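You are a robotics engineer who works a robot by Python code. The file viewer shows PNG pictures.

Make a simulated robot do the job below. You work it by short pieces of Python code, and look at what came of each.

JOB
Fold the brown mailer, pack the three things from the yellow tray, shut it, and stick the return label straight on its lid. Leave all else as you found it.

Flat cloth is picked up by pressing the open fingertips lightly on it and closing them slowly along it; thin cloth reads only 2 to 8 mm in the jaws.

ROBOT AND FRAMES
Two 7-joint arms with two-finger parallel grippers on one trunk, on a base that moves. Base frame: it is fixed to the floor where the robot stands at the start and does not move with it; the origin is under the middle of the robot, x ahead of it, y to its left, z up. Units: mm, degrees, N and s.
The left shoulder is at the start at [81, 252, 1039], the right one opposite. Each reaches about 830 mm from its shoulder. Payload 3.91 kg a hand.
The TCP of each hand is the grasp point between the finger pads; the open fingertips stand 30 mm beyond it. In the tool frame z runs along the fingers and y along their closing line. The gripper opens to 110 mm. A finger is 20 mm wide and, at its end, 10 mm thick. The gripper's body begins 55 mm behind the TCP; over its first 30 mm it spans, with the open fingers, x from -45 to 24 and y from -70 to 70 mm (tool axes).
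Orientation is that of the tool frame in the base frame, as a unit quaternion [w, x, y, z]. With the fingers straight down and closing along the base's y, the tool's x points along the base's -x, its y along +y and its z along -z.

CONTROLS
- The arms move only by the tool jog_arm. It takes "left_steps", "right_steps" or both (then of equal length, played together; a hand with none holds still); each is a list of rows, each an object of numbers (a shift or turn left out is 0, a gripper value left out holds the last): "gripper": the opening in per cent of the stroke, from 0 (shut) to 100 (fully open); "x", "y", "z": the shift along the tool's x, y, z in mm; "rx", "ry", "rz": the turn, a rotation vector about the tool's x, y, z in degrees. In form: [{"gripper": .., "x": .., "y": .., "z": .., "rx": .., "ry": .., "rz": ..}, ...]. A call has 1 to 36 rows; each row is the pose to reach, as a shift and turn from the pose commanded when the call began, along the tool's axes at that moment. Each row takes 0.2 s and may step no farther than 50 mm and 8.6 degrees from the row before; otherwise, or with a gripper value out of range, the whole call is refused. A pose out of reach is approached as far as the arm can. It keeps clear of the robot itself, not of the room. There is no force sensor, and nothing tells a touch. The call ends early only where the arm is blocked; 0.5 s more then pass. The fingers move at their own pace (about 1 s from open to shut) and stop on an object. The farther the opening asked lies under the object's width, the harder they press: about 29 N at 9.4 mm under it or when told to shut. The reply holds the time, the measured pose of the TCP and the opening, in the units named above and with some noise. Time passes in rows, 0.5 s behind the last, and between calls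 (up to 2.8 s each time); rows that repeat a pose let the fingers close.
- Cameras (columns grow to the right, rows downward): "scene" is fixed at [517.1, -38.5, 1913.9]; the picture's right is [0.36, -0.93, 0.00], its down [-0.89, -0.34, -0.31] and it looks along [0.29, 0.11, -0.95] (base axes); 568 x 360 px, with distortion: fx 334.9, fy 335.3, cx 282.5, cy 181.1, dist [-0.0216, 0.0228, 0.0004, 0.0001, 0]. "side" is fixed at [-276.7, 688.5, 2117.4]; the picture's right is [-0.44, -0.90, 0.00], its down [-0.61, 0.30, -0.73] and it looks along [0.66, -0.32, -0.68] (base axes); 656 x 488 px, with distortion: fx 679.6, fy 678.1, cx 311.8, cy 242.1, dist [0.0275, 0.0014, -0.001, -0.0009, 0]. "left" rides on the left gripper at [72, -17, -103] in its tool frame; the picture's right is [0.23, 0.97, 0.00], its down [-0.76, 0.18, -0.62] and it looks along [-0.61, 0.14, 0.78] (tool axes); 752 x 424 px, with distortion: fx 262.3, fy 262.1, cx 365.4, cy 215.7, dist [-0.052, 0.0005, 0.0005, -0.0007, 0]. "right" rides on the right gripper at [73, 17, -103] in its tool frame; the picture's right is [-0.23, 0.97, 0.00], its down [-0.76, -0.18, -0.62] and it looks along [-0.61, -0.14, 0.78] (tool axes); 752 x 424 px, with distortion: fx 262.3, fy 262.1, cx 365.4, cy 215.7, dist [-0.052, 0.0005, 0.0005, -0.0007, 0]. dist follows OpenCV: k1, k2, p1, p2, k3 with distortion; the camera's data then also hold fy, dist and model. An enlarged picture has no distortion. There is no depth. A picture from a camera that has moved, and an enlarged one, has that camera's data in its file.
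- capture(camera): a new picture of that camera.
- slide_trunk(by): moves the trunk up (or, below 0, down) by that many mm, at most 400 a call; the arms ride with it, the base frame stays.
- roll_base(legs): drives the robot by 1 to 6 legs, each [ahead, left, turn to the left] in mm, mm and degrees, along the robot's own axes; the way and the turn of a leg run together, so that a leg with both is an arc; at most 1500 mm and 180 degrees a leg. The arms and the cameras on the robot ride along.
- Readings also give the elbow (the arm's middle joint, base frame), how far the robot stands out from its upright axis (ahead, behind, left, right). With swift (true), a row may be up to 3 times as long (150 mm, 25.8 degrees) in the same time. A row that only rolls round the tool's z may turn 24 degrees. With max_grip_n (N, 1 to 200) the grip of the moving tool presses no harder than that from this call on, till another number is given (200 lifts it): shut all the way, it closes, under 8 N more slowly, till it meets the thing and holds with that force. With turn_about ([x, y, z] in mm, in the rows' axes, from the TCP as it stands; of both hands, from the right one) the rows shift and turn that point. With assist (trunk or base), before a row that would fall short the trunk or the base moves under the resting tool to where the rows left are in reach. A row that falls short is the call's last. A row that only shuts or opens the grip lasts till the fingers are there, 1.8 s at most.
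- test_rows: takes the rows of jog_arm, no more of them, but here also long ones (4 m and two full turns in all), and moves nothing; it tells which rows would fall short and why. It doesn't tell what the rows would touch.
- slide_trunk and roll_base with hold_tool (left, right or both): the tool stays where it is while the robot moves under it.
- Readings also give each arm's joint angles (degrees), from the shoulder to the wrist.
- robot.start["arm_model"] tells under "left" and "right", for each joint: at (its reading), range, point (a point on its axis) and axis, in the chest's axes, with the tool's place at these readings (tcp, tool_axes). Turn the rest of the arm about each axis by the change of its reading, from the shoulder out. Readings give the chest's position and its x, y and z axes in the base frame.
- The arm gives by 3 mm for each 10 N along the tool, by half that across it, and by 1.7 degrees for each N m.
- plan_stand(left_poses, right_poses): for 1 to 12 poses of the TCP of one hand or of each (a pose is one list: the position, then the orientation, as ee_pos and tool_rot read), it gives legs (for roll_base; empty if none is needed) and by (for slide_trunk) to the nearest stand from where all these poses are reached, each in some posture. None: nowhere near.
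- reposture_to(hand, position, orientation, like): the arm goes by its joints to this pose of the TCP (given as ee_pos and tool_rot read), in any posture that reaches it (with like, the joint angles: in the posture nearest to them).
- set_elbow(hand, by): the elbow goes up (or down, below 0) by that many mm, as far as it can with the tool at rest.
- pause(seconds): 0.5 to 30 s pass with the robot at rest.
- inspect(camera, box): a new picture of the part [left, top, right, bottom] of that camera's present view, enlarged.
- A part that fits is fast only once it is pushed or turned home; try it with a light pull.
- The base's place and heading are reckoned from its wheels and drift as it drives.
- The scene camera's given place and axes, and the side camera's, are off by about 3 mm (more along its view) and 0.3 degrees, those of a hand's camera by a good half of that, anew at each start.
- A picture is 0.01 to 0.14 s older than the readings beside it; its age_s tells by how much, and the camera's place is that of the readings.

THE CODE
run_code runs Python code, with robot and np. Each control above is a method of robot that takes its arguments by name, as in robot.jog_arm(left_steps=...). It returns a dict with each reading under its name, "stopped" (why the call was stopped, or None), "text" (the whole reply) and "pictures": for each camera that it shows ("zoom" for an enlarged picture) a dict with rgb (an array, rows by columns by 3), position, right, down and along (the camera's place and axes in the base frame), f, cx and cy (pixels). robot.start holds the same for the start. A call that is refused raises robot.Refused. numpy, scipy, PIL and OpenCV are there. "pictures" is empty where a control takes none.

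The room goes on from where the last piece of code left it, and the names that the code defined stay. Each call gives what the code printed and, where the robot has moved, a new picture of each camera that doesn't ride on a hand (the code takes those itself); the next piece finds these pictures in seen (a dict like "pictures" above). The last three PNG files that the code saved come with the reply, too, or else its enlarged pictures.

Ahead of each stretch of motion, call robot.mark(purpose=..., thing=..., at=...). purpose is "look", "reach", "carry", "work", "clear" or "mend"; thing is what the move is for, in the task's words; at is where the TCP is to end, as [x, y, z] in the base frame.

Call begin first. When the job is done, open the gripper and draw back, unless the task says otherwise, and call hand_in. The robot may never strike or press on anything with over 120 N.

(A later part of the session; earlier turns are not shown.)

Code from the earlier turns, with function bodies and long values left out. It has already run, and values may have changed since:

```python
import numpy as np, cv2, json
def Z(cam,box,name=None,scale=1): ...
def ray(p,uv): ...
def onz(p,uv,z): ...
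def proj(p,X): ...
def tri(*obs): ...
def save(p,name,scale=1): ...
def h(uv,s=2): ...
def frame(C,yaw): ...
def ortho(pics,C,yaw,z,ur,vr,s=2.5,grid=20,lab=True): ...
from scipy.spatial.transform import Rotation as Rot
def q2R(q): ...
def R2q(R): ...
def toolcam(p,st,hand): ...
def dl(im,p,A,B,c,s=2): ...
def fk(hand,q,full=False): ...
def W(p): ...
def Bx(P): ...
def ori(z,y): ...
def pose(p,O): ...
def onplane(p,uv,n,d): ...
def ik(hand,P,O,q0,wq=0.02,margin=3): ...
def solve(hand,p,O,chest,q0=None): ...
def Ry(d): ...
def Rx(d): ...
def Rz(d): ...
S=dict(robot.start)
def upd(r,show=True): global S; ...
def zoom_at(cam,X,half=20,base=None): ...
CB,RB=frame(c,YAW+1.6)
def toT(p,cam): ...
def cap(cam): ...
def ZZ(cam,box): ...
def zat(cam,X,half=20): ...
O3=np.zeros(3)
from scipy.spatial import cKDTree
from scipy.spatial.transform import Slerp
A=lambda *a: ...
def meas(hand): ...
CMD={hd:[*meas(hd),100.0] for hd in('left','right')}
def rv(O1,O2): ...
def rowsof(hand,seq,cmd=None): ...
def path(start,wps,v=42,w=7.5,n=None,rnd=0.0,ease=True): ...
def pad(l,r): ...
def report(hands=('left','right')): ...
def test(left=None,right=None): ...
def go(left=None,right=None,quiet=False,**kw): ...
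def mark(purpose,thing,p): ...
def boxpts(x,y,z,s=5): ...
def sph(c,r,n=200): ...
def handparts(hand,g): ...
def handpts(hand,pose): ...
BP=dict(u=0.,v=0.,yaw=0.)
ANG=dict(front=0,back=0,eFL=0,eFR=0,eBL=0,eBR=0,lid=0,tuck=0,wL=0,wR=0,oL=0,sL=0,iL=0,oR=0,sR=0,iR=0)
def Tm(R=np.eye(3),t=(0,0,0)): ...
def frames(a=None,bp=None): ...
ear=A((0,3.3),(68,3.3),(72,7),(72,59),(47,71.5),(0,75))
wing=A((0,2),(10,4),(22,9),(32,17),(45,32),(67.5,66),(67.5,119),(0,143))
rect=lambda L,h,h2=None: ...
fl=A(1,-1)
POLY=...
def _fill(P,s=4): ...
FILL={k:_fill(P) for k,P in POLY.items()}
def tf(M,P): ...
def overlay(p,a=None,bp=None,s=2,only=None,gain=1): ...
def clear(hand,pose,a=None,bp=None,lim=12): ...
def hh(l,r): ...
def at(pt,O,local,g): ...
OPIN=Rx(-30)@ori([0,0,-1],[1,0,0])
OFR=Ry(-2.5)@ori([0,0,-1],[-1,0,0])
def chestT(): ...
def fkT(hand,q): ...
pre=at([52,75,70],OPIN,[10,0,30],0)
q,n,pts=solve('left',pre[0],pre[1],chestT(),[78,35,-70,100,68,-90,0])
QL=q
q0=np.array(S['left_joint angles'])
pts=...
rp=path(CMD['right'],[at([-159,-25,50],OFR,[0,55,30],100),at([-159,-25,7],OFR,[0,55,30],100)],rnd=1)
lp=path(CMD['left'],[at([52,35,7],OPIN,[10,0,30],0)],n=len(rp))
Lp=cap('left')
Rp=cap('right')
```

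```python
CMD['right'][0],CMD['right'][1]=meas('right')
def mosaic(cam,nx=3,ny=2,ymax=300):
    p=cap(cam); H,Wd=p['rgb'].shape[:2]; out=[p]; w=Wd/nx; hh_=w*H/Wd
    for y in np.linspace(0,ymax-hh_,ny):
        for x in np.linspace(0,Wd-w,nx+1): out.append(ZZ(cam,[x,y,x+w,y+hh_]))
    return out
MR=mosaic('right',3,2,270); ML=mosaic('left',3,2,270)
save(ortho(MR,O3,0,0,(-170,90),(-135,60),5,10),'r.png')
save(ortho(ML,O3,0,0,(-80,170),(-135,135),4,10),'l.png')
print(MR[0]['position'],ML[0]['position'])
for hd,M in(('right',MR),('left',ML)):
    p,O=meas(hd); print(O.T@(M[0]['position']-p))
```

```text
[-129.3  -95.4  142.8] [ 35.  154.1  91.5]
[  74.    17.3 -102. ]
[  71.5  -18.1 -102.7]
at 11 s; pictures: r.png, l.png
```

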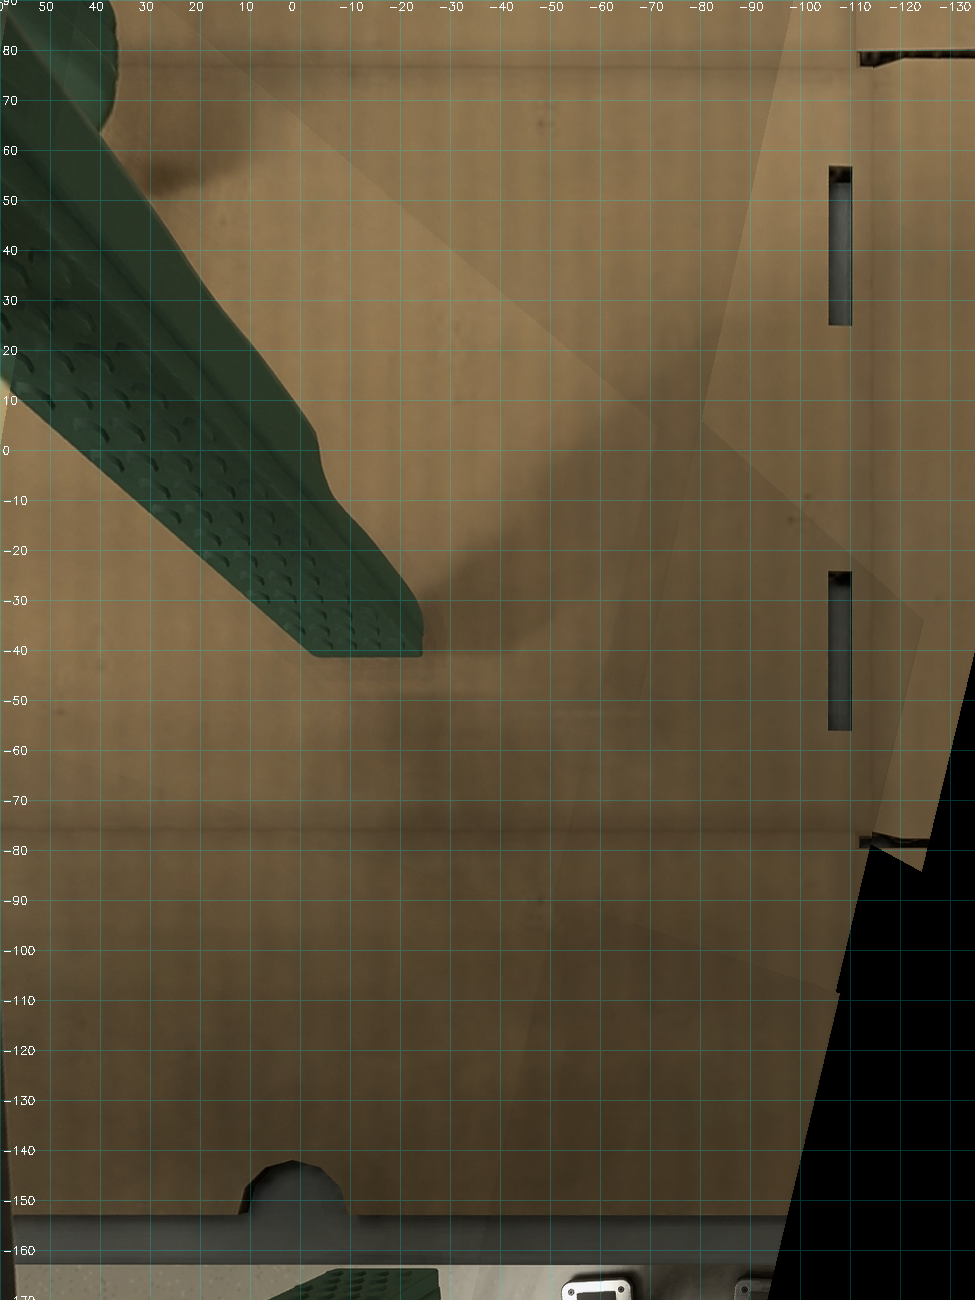

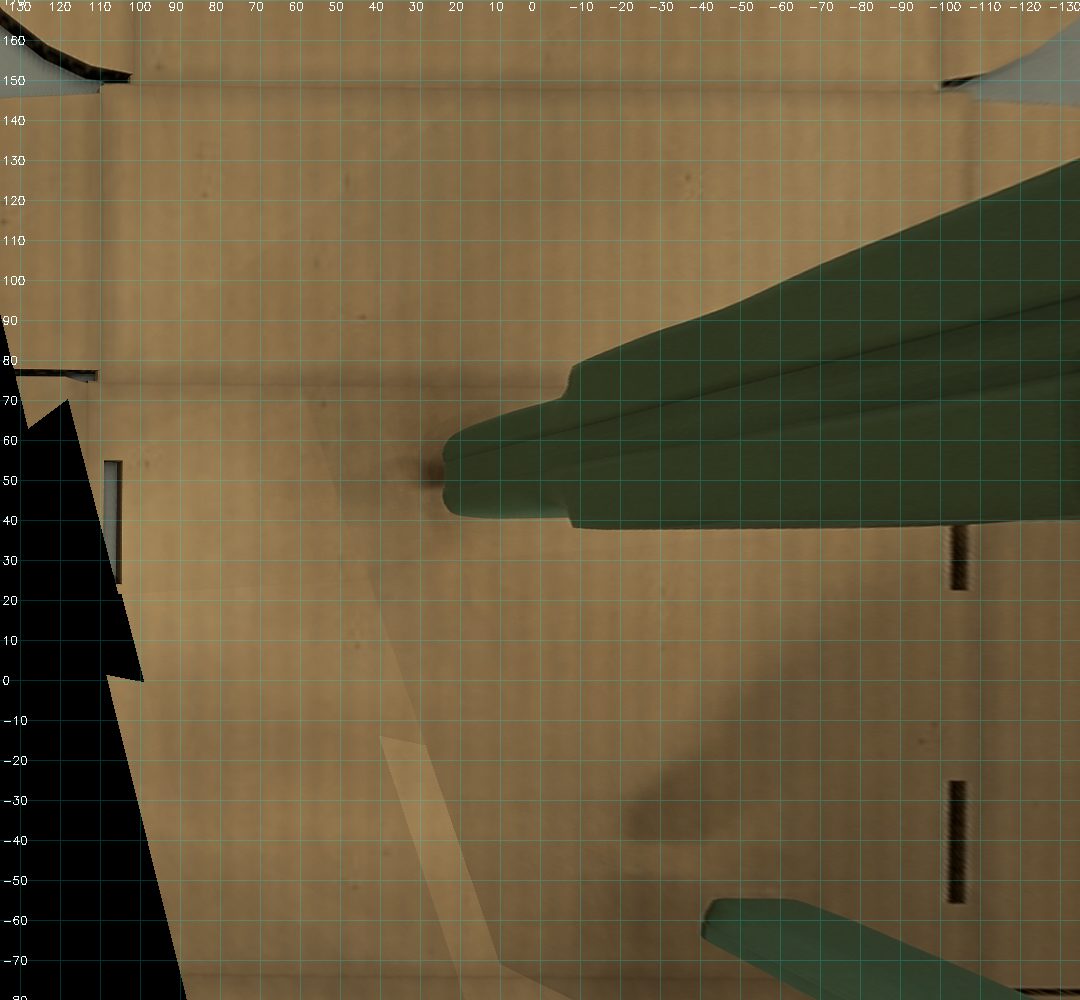

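```python
mark('reach','brown mailer front wall',at([-156,-25,-4],OFR,[0,55,30],100)[0])
lp=path(CMD['left'],[at([52,35,-4],OPIN,[10,0,30],0)],n=3)
rp=path(CMD['right'],[at([-156,-25,-4],OFR,[0,55,30],100)],n=3)
go(lp,rp)
def tip(hand,local):
    p,O=meas(hand); return p+O@np.array(local,float)
print(tip('left',[10,0,30]),tip('right',[0,55,30]),tip('right',[0,-55,30]))
save(zat('right',[-150,-20,0],45),'r.png',1.5); save(zat('left',[-150,-25,0],40),'l.png',1.5); save(zat('left',[52,35,0],40),'l2.png',1.5)
```

```text
TXT: ["left joints allow a turn about the tool's z of: [130.0, -240.0]", "right joints allow a turn about the tool's z of: [180.0, -180.0]"]
left at [51.6 43.5 31.5] err [-0.4  2.2  4.5] rot [ 0.1 -0.1  0.1] open 0.0 q [ 78.  21. -63.  85.  73. -74. -37.] elb [-147.  371.  168.]
right at [-102.9  -24.6   28.9] err [-0.5  0.4  0.5] rot [-0.4 -0.5 -0.1] open 109.9 q [ 96.  24. -95. 117.  68. -86.   4.] elb [-117. -333.  246.]
[51.6 37.1  0.5] [-156.7  -24.4   -3.1] [-46.8 -24.2   0.9]
at 12 s; pictures: scene, side, r.png, l.png, l2.png
```

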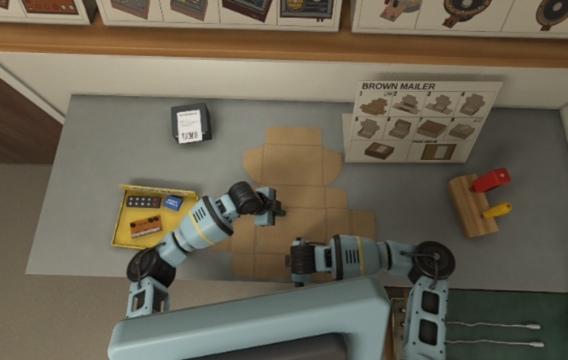

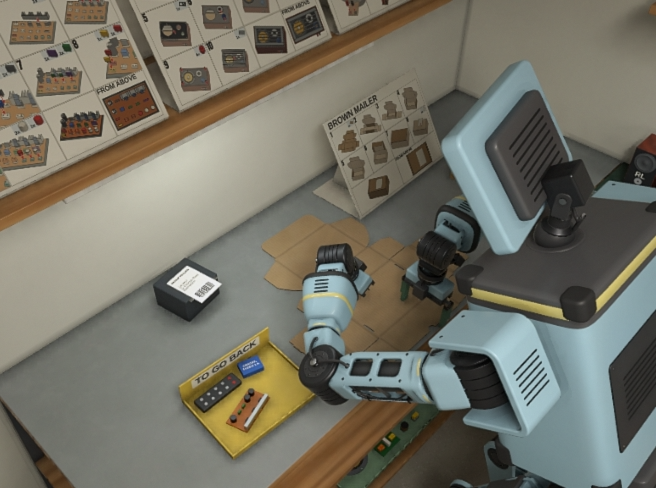

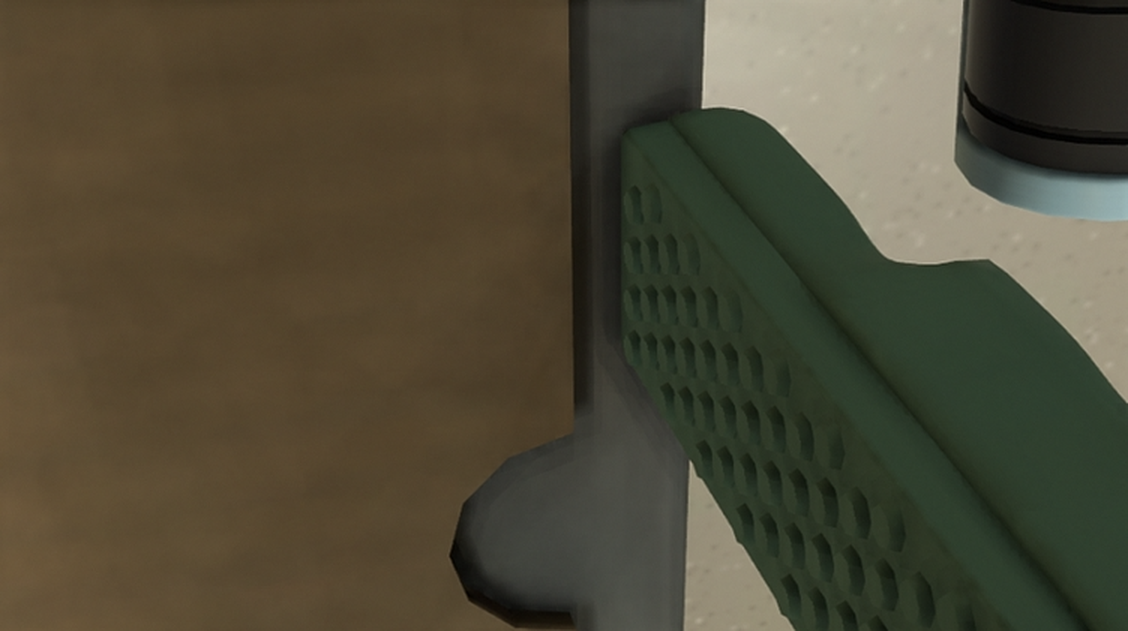

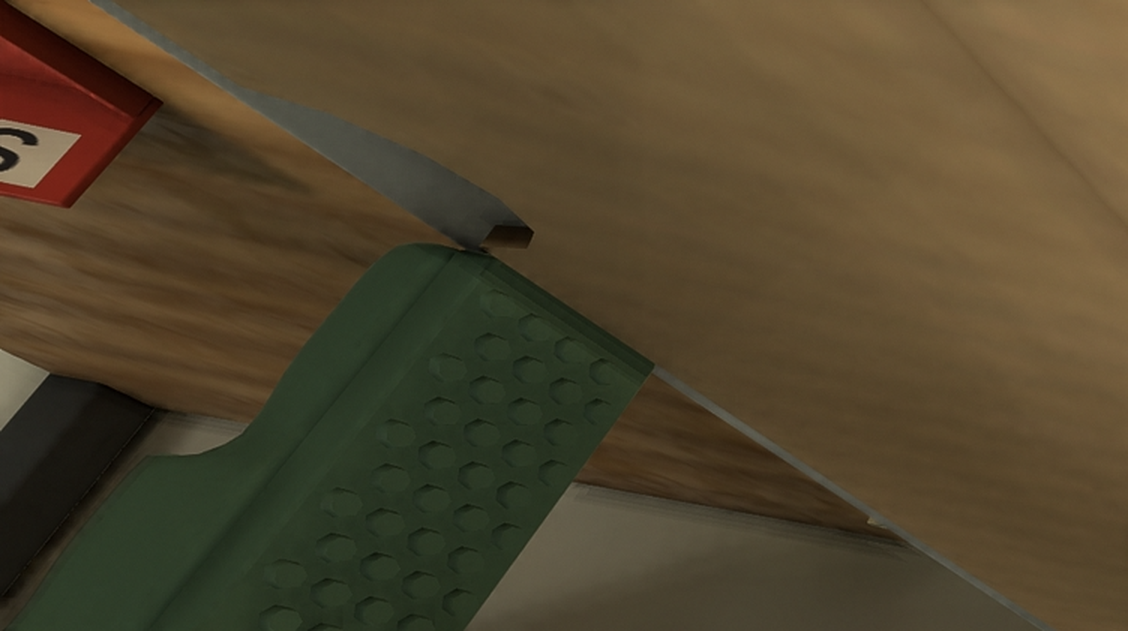

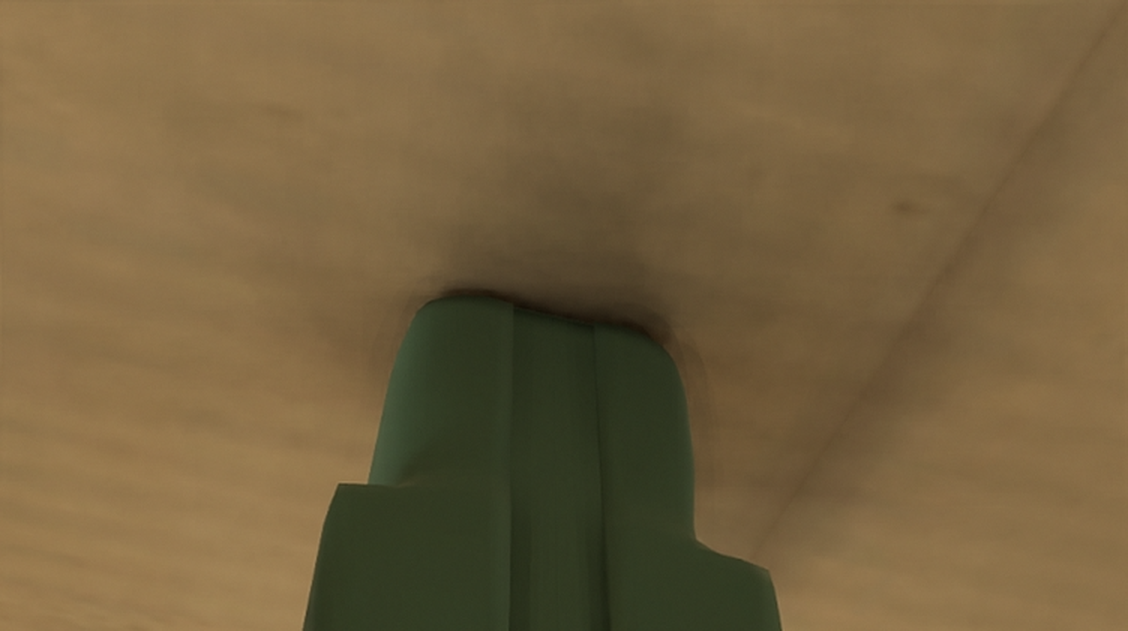

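```python
def arcF(phi,r,v=-25): return A(-76.7-r*np.cos(np.radians(phi)),v,-1.25+r*np.sin(np.radians(phi)))
rp=[at([-153,-25,-3.4],OFR,[0,55,30],100),at([-150,-25,-3.4],OFR,[0,55,30],100),at([-149.7,-25,-3.3],OFR,[0,55,30],100)]
rp+=[at(arcF(f,73),OFR,[0,55,30],100) for f in(0.5,4,9,15,22,29,35,40)]
mark('work','brown mailer front wall',rp[-1][0])
go(None,rp); report(['left'])
print(tip('right',[0,55,30]))
save(overlay(cap('left'),dict(front=40)),'l.png'); save(overlay(cap('right'),dict(front=40)),'r.png')
```

```text
TXT: ["right joints allow a turn about the tool's z of: [180.0, -170.0]"]
right at [-79.3 -26.4  76.9] err [-0.3 -1.4 -1.1] rot [-0.1 -0.4  0.1] open 109.9 q [100.  24. -90. 116.  74. -90.   1.] elb [-112. -336.  273.]
left at [51.8 42.2 29.9] err [-0.2  0.8  2.9] rot [-0.1 -0.1  0.1] open 0.0 q [ 78.  21. -63.  85.  73. -74. -37.] elb [-147.  371.  168.]
[-133.   -26.1   44.6]
at 15 s; pictures: scene, side, l.png, r.png
```

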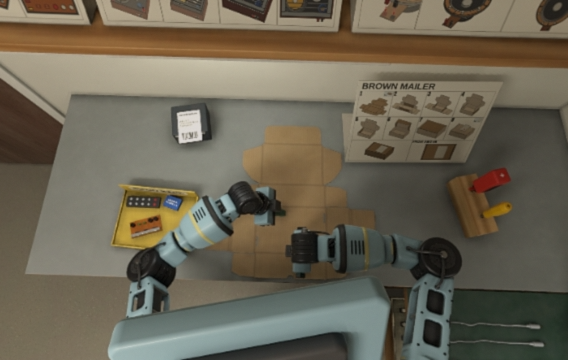

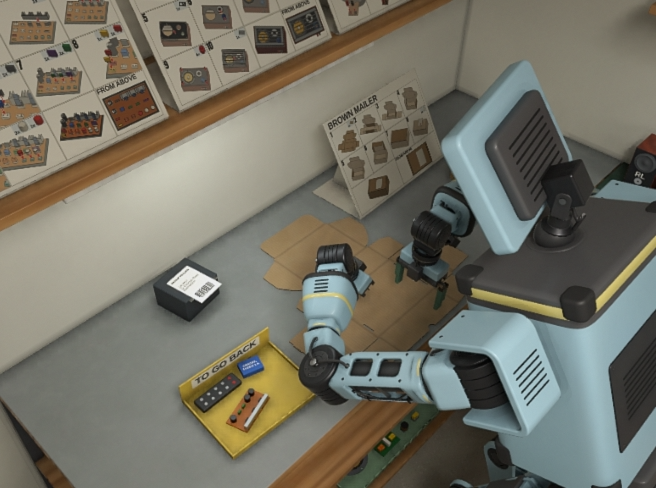

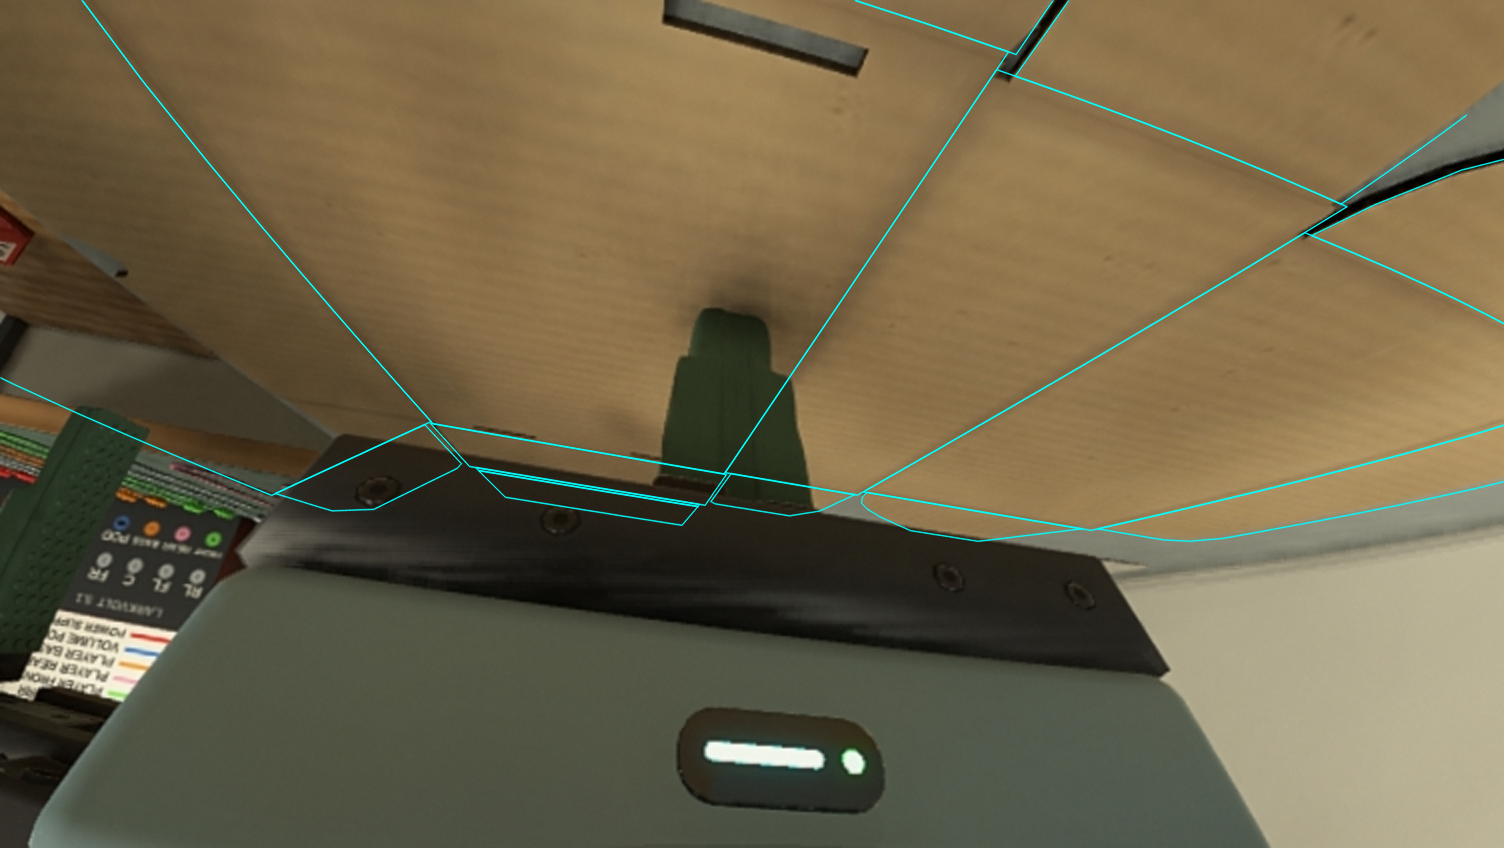

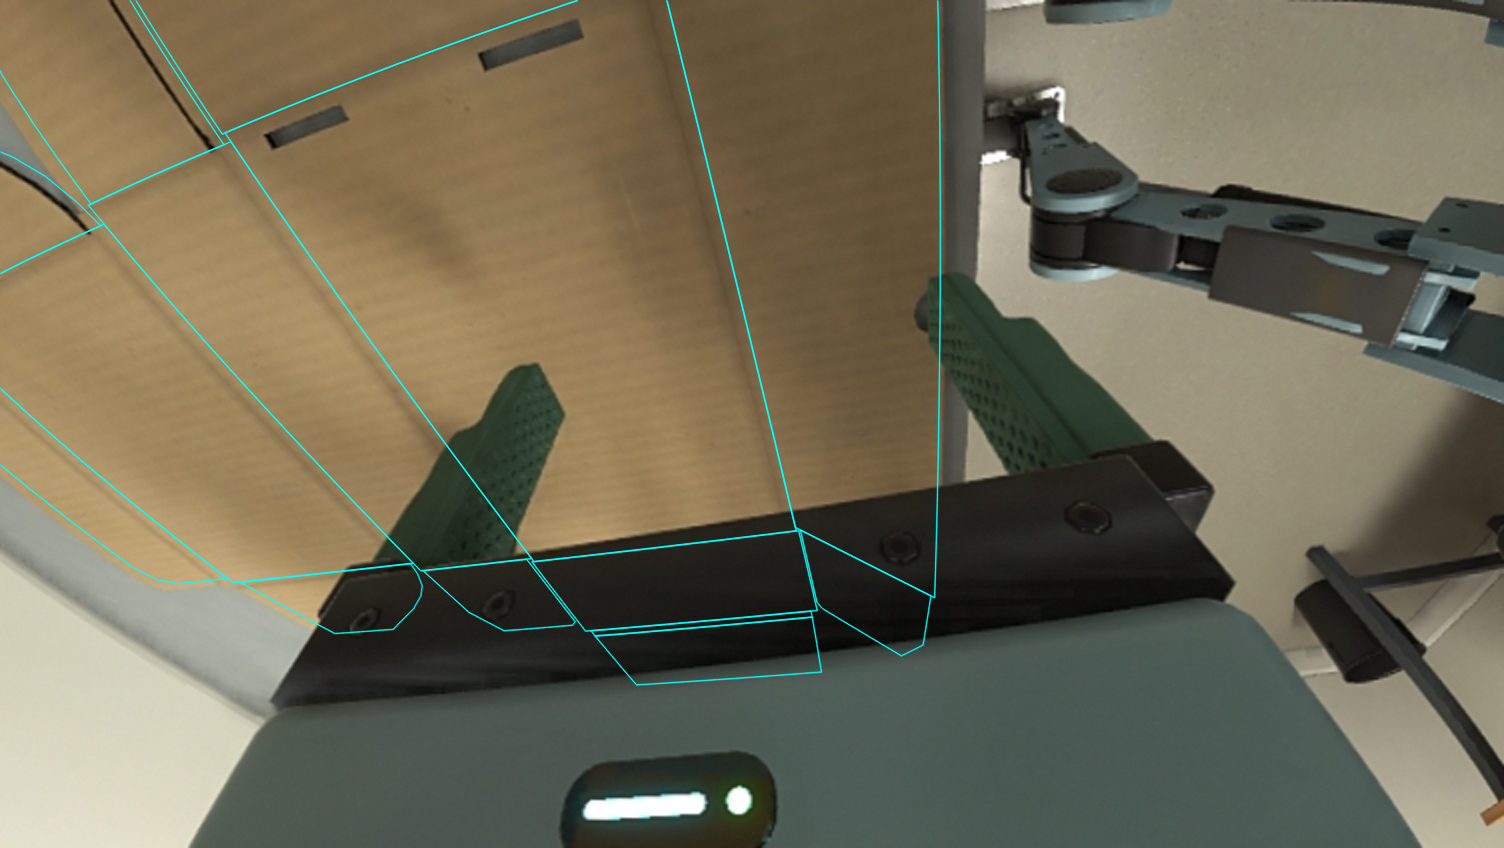

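```python
MR=mosaic('right',3,2,270); ML=mosaic('left',3,2,270)
save(ortho(MR,O3,0,0,(-170,100),(-150,100),4,10),'r.png')
save(zat('left',[-140,-25,10],60),'l.png',1.5)
save(overlay(ZZ('scene',[195,120,390,290]),s=2.5),'o.png')
```

```text
at 15 s; pictures: r.png, l.png, o.png
```

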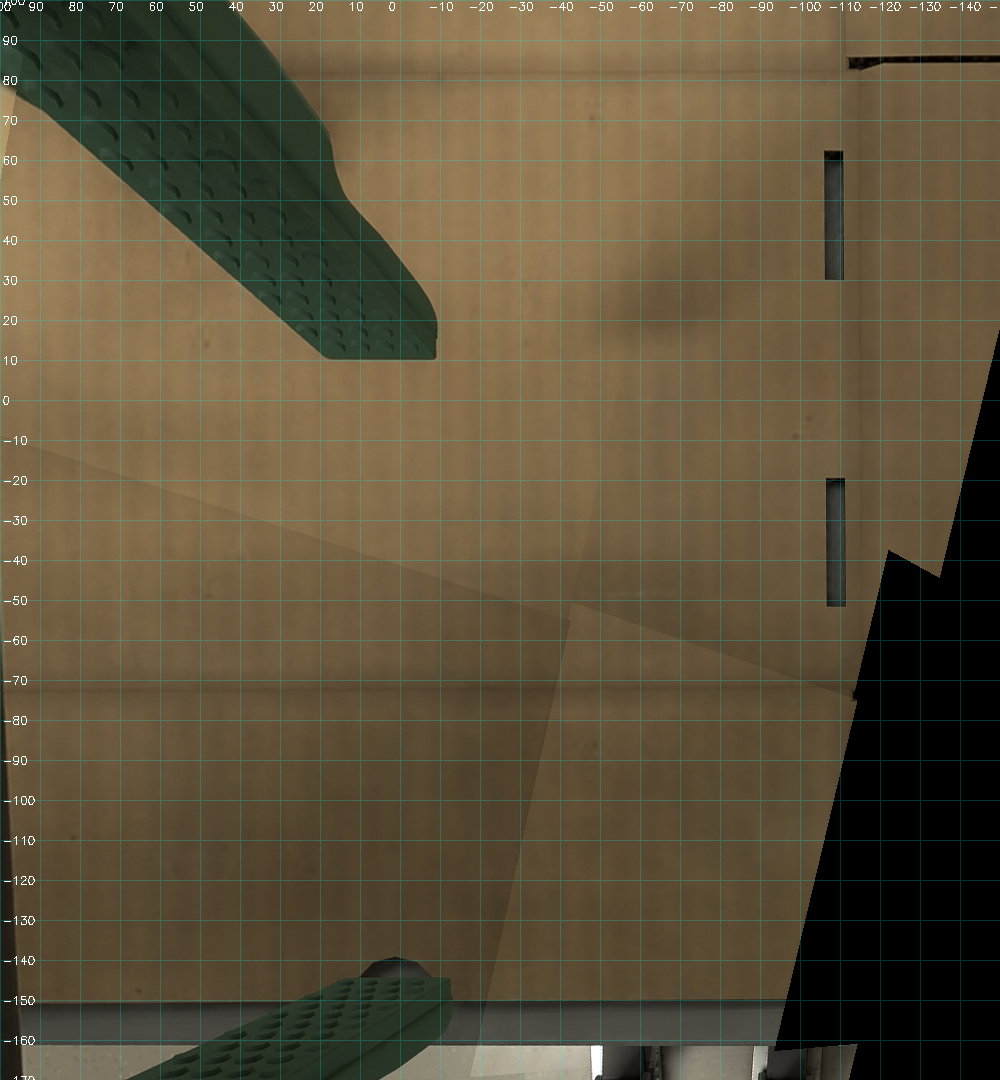

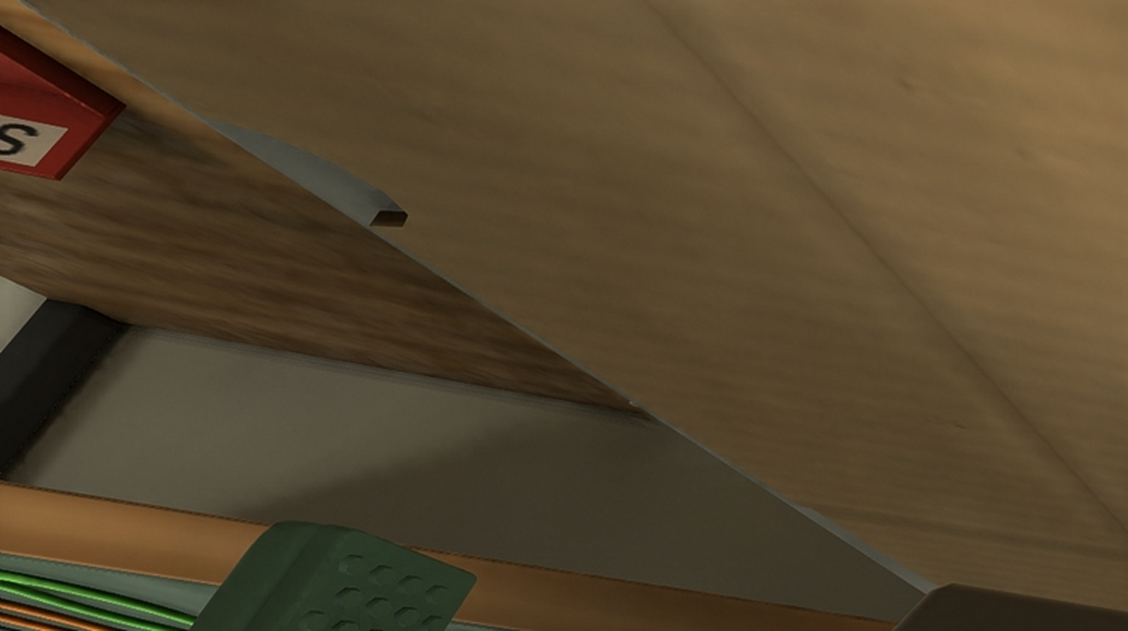

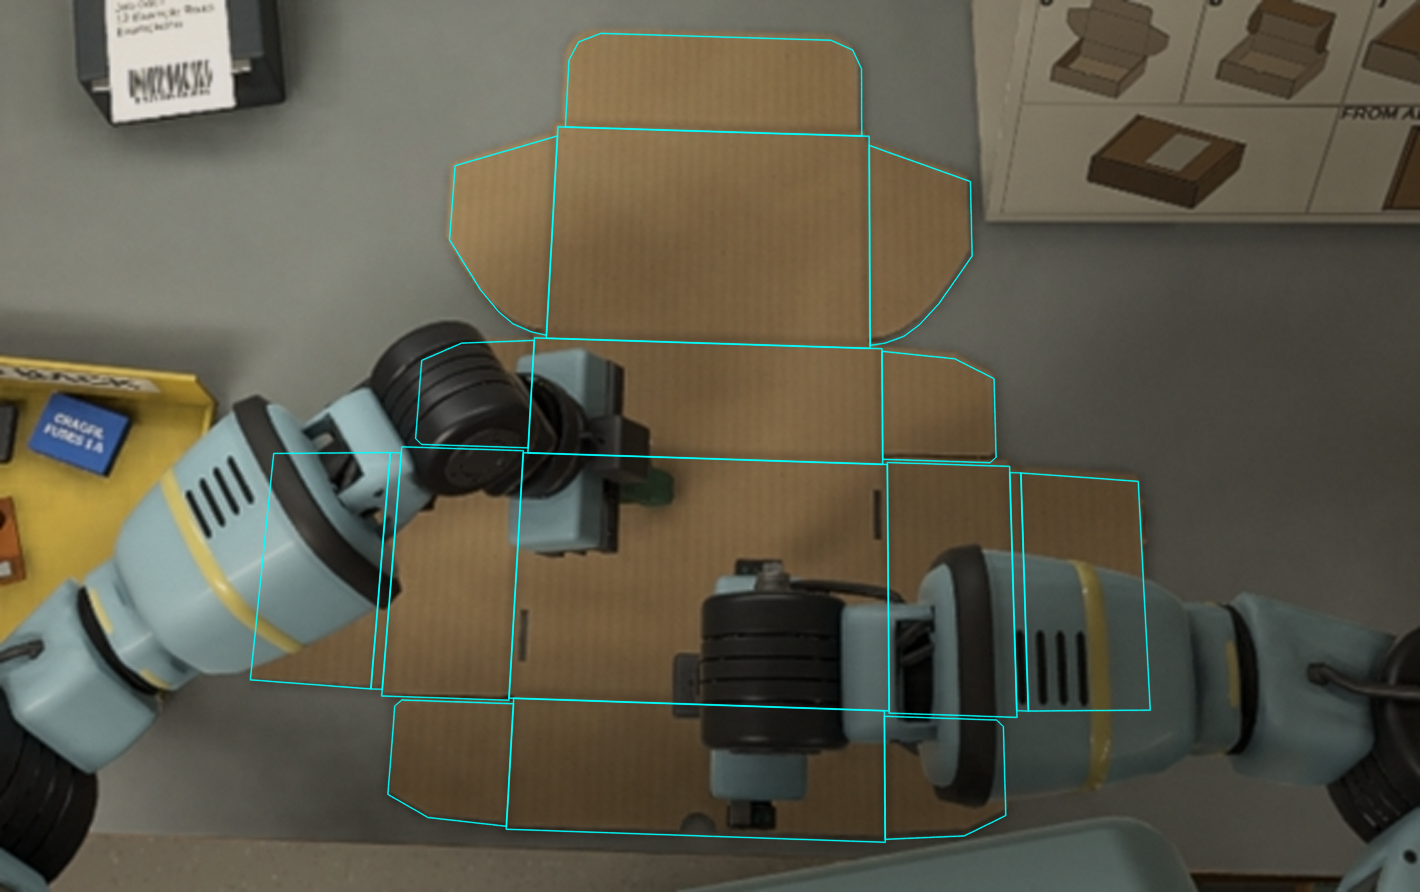

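```python
BP.update(u=3.3,yaw=0.3)
def arcF(phi,r,v=-25): return A(BP['u']-76.7-r*np.cos(np.radians(phi)),v,-1.25+r*np.sin(np.radians(phi)))
OF=lambda t: Ry(-t)@ori([0,0,-1],[-1,0,0])
LA=[0,55,30]
rp=path(CMD['right'],[at([-154,-22,22],OF(3),LA,100),at([-155,-22,-3.0],OF(3),LA,100)],v=22,rnd=.5)
rp+=[at([-151,-22,-3.0],OF(3),LA,100),at([-147,-22,-2.5],OF(3),LA,100)]
rp+=[at(arcF(f,r,-22),OF(t),LA,100) for f,r,t in((7,72.5,4),(18,71,7),(31,69.5,11),(44,68,15),(56,66,18))]
lp=path(CMD['left'],[at([52,35,-7],OPIN,[10,0,30],0)],n=2)
print(hh(lp,rp))
mark('mend','brown mailer front wall',rp[-1][0])
go(lp,rp)
print(tip('right',LA),tip('left',[10,0,30]))
save(overlay(cap('left'),dict(front=56)),'l.png'); save(overlay(cap('right'),dict(front=56)),'r.png')
```

```text
[64. 66. 65. 65. 65. 63. 62. 62. 64. 62. 60. 57.]
TXT: ["left joints allow a turn about the tool's z of: [130.0, -240.0]", "right joints allow a turn about the tool's z of: [180.0, -190.0]"]
left at [54.7 42.6 29.8] err [2.7 1.3 5.8] rot [-0.5 -0.3  0.1] open 0.0 q [ 78.  21. -63.  85.  73. -73. -38.] elb [-145.  370.  167.]
right at [-71.1 -23.7  97.2] err [-3.8 -1.7 -1.8] rot [-1.2 -0.4 -0.3] open 109.9 q [104.  24. -93. 123.  62. -92.   8.] elb [-107. -332.  289.]
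[-115.1  -23.8   52.6] [55.  36.2 -1.2]
at 17 s; pictures: scene, side, l.png, r.png
```

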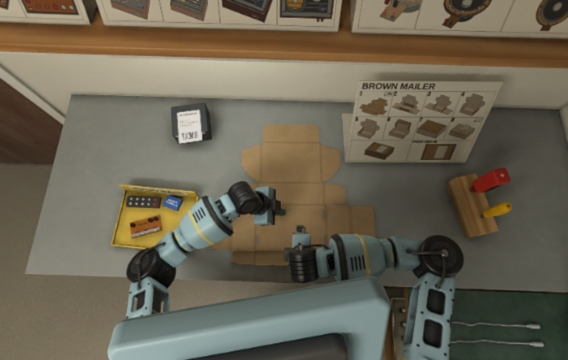

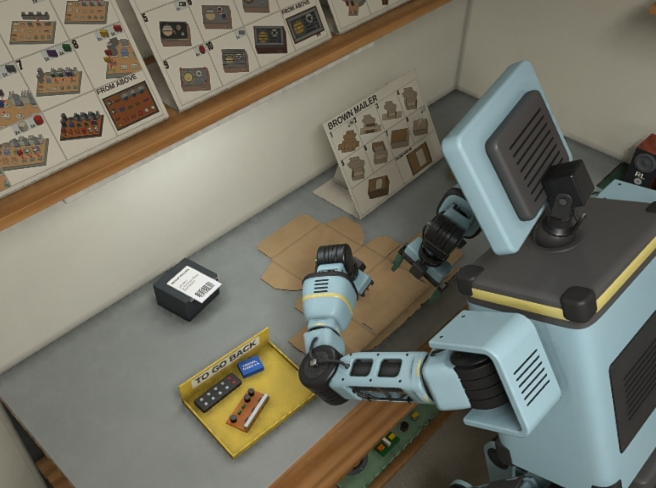

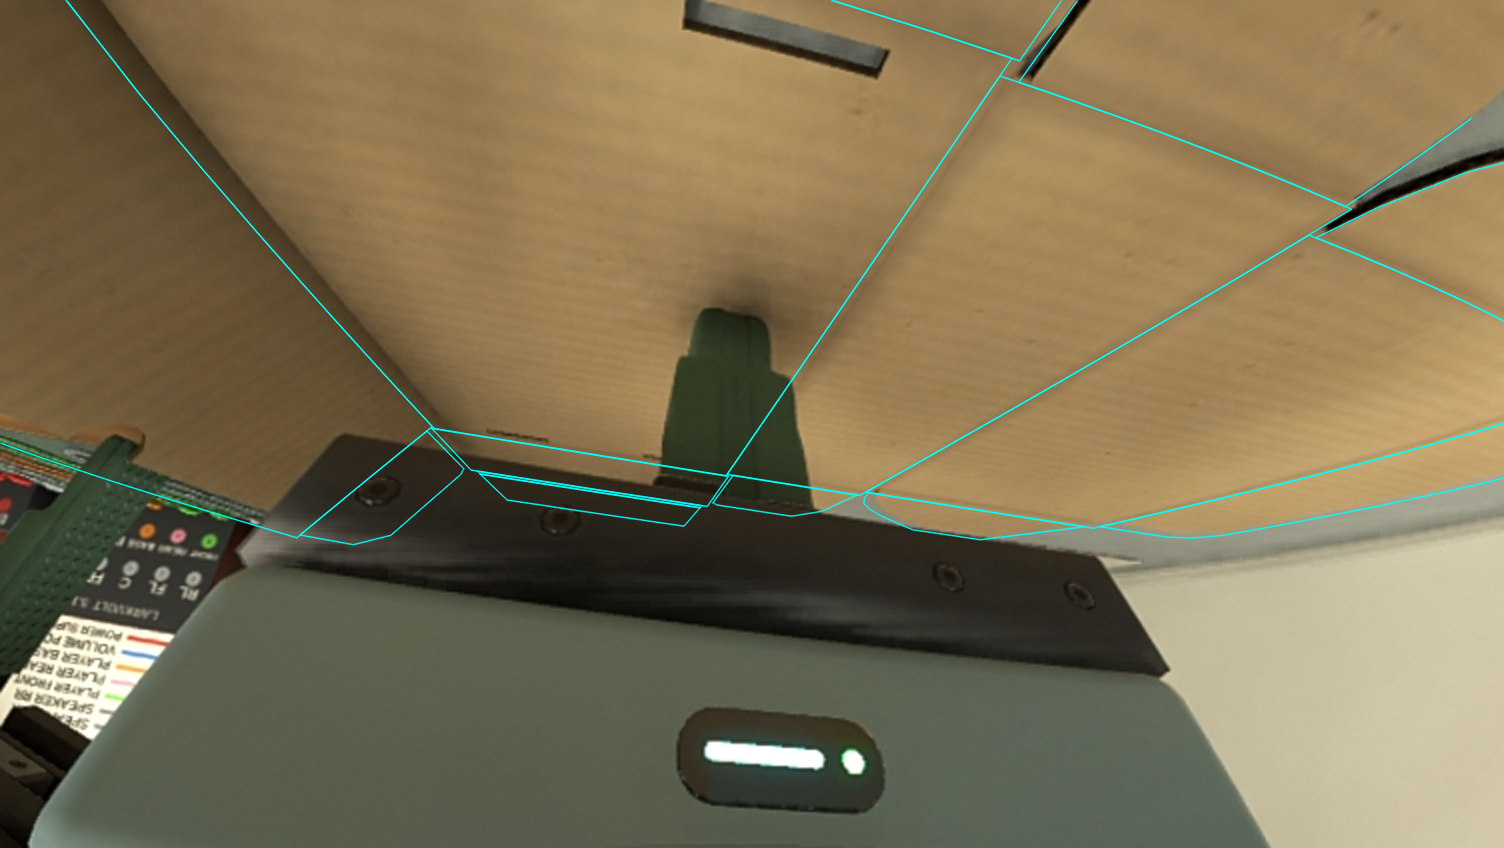

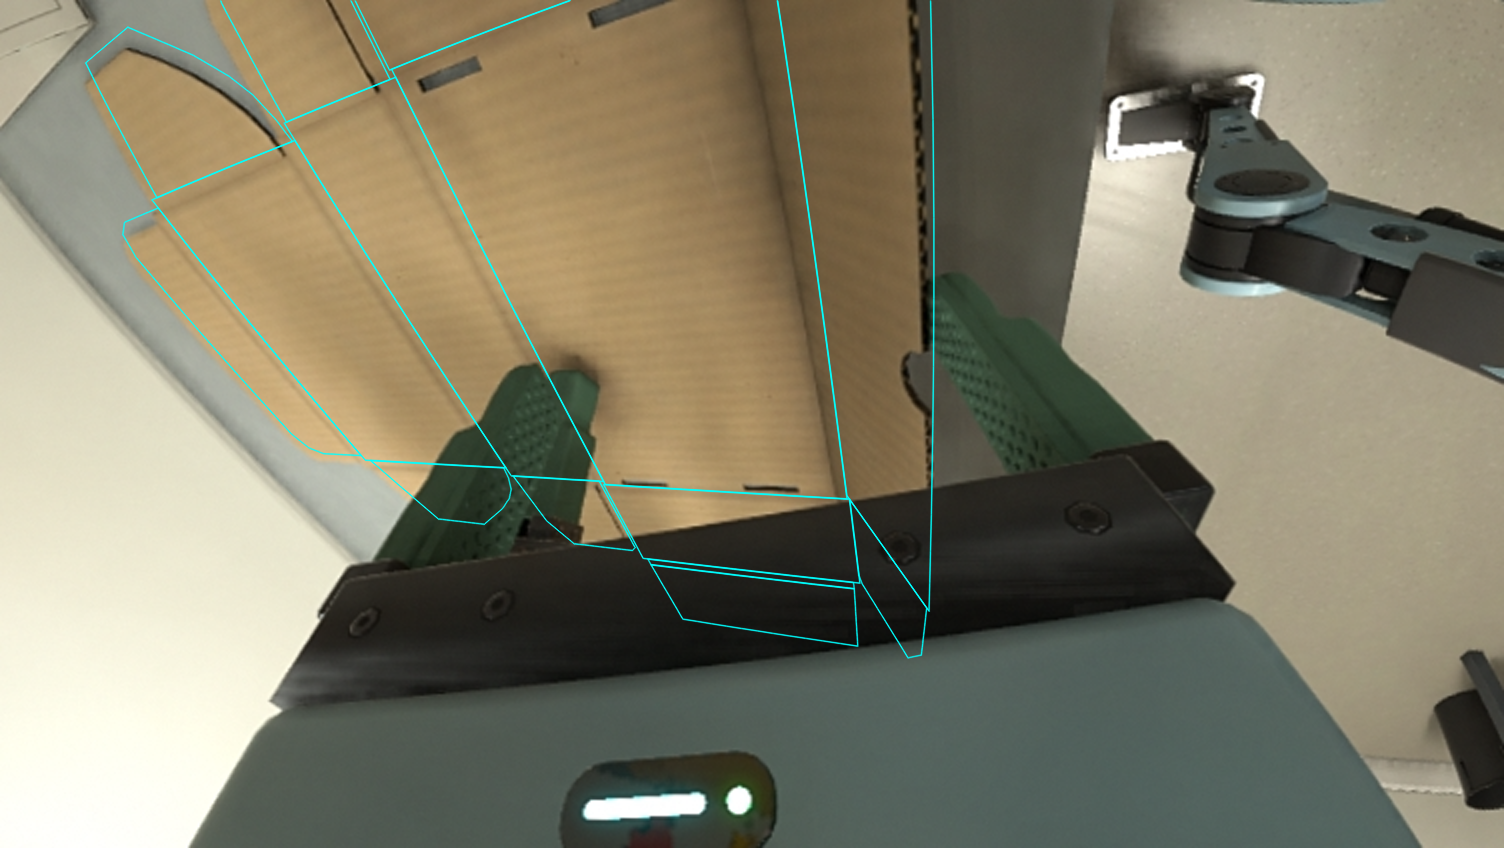

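```python
def findslots(cam='scene',which=(0,1,2,3),show='slots.png',half=None):
    F=frames()['floor']; out=[];ims=[]
    for i in which:
        u,v=[(40.5,109.2),(-40.5,109.2),(40.5,-109.2),(-40.5,-109.2)][i]
        c=tf(F,[u,v,1.25]); p=zat(cam,c,half or {'scene':30,'side':41}.get(cam,50))
        ims.append(ortho([p],O3,0,0,(c[0]-35,c[0]+35),(c[1]-20,c[1]+20),6,10))
    return np.hstack(ims)
save(np.vstack([findslots('scene'),findslots('right')]),'o.png')
save(zat('right',[-110,-20,55],50),'r.png',1.5)
save(zat('left',[-110,-20,55],50),'l.png',1.5)
```

```text
at 17 s; pictures: o.png, r.png, l.png
```

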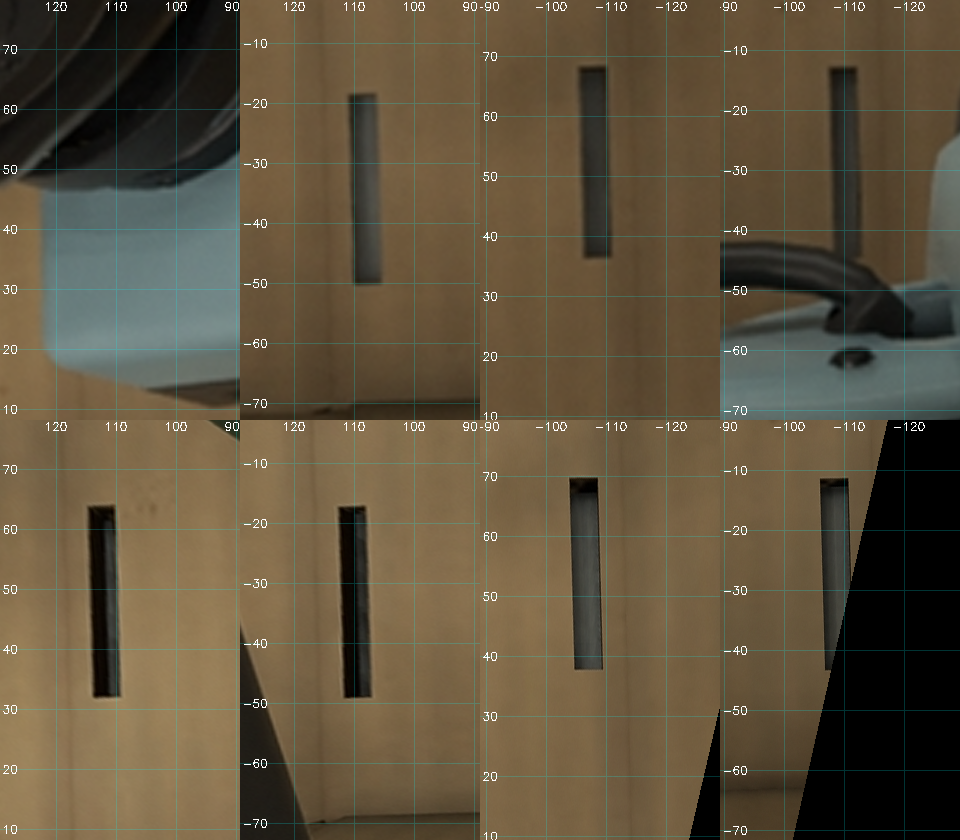

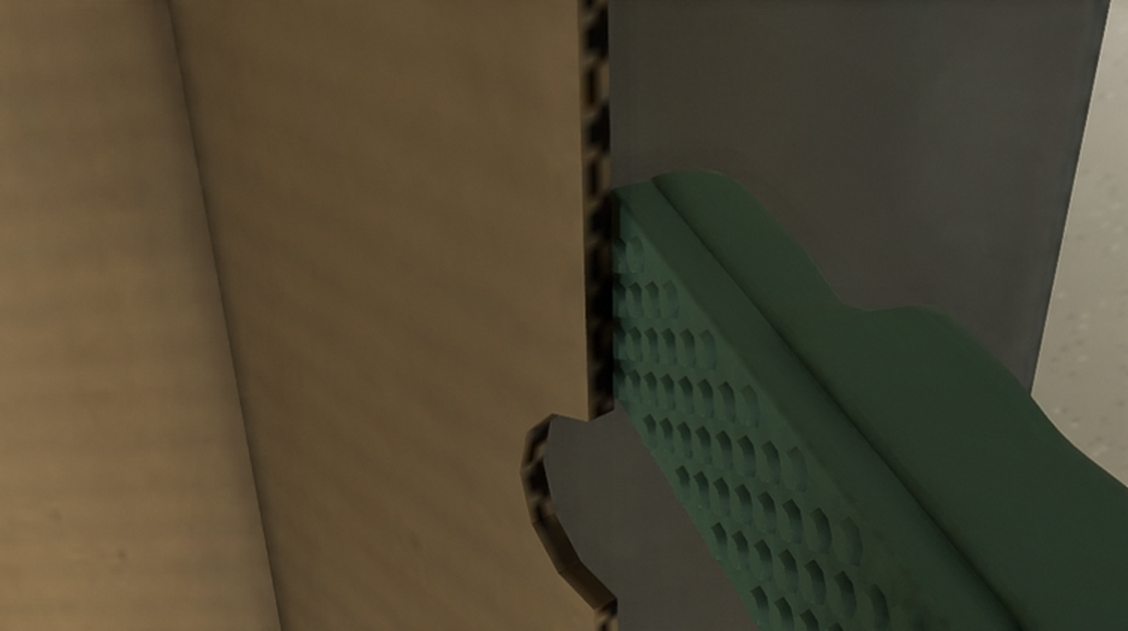

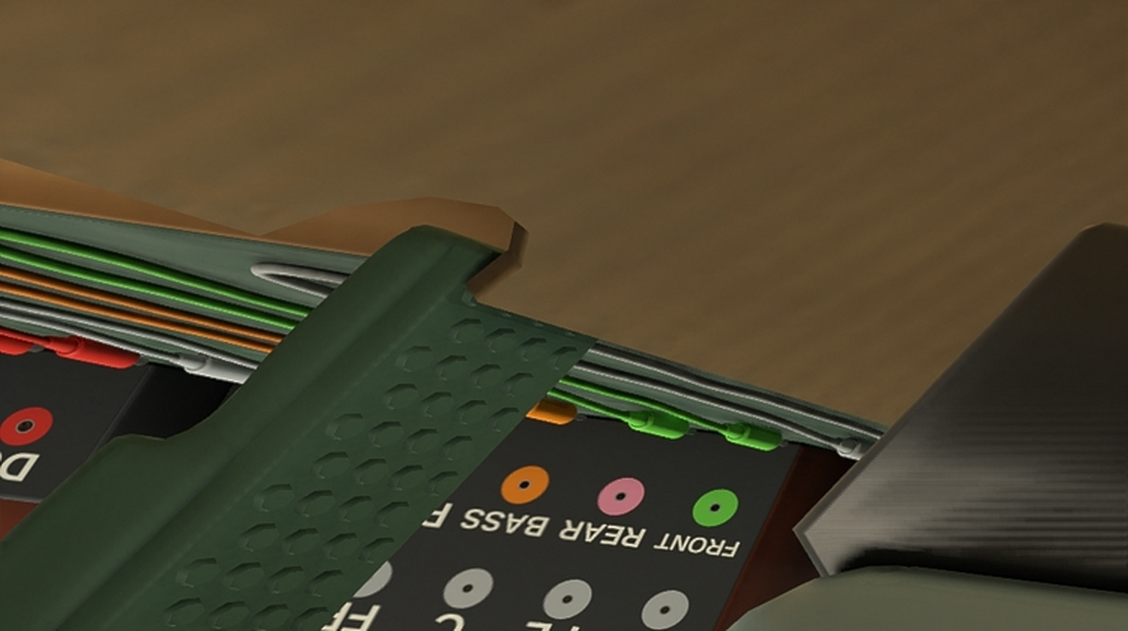

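```python
BP.update(u=9.5,v=-0.5,yaw=1.5)
rp=[at(arcF(f,r,-24),OF(t),LA,100) for f,r,t in((56,68,21),(66,67,24),(78,66,25),(90,65,25),(101,65,25),(109,65,25),(110,65,25))]
print(hh(None,rp),clear('left',CMD['left'],dict(front=112)))
mark('work','brown mailer front wall',rp[-1][0])
go(None,rp); report(['left'])
save(overlay(cap('right'),dict(front=111)),'r0.png')
rp=[at(arcF(f,r,-24),OF(t),LA,100) for f,r,t in((103,65,24),(92,65,22),(80,66,19),(68,68,16),(62,70,15))]
mark('clear','brown mailer front wall',rp[-1][0])
go(None,rp)
save(overlay(cap('left'),dict(front=85)),'l.png'); save(overlay(cap('right'),dict(front=85)),'r.png')
```

```text
[57. 54. 53. 52. 52. 52. 52.] {'fing:floor': 1.1, 'fing:table': -4.5}
TXT: ["right joints allow a turn about the tool's z of: [200.0, -190.0]"]
right at [ -9.6 -25.1 109. ] err [-1.8 -1.1 -1.3] rot [-0.6 -0.5 -0.1] open 109.9 q [106.  24. -94. 116.  57. -88.   3.] elb [-106. -333.  302.]
left at [54.7 42.6 29.8] err [2.7 1.2 5.8] rot [-0.5 -0.3  0.1] open 0.0 q [ 78.  21. -63.  85.  73. -73. -37.] elb [-147.  370.  168.]
TXT: ["right joints allow a turn about the tool's z of: [180.0, -180.0]"]
right at [-56.  -25.  102.2] err [-1.3 -1.  -1.6] rot [-0.2 -0.2  0. ] open 109.9 q [104.  24. -91. 119.  65. -91.   5.] elb [-109. -336.  295.]
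at 21 s; pictures: scene, side, r0.png, l.png, r.png
```

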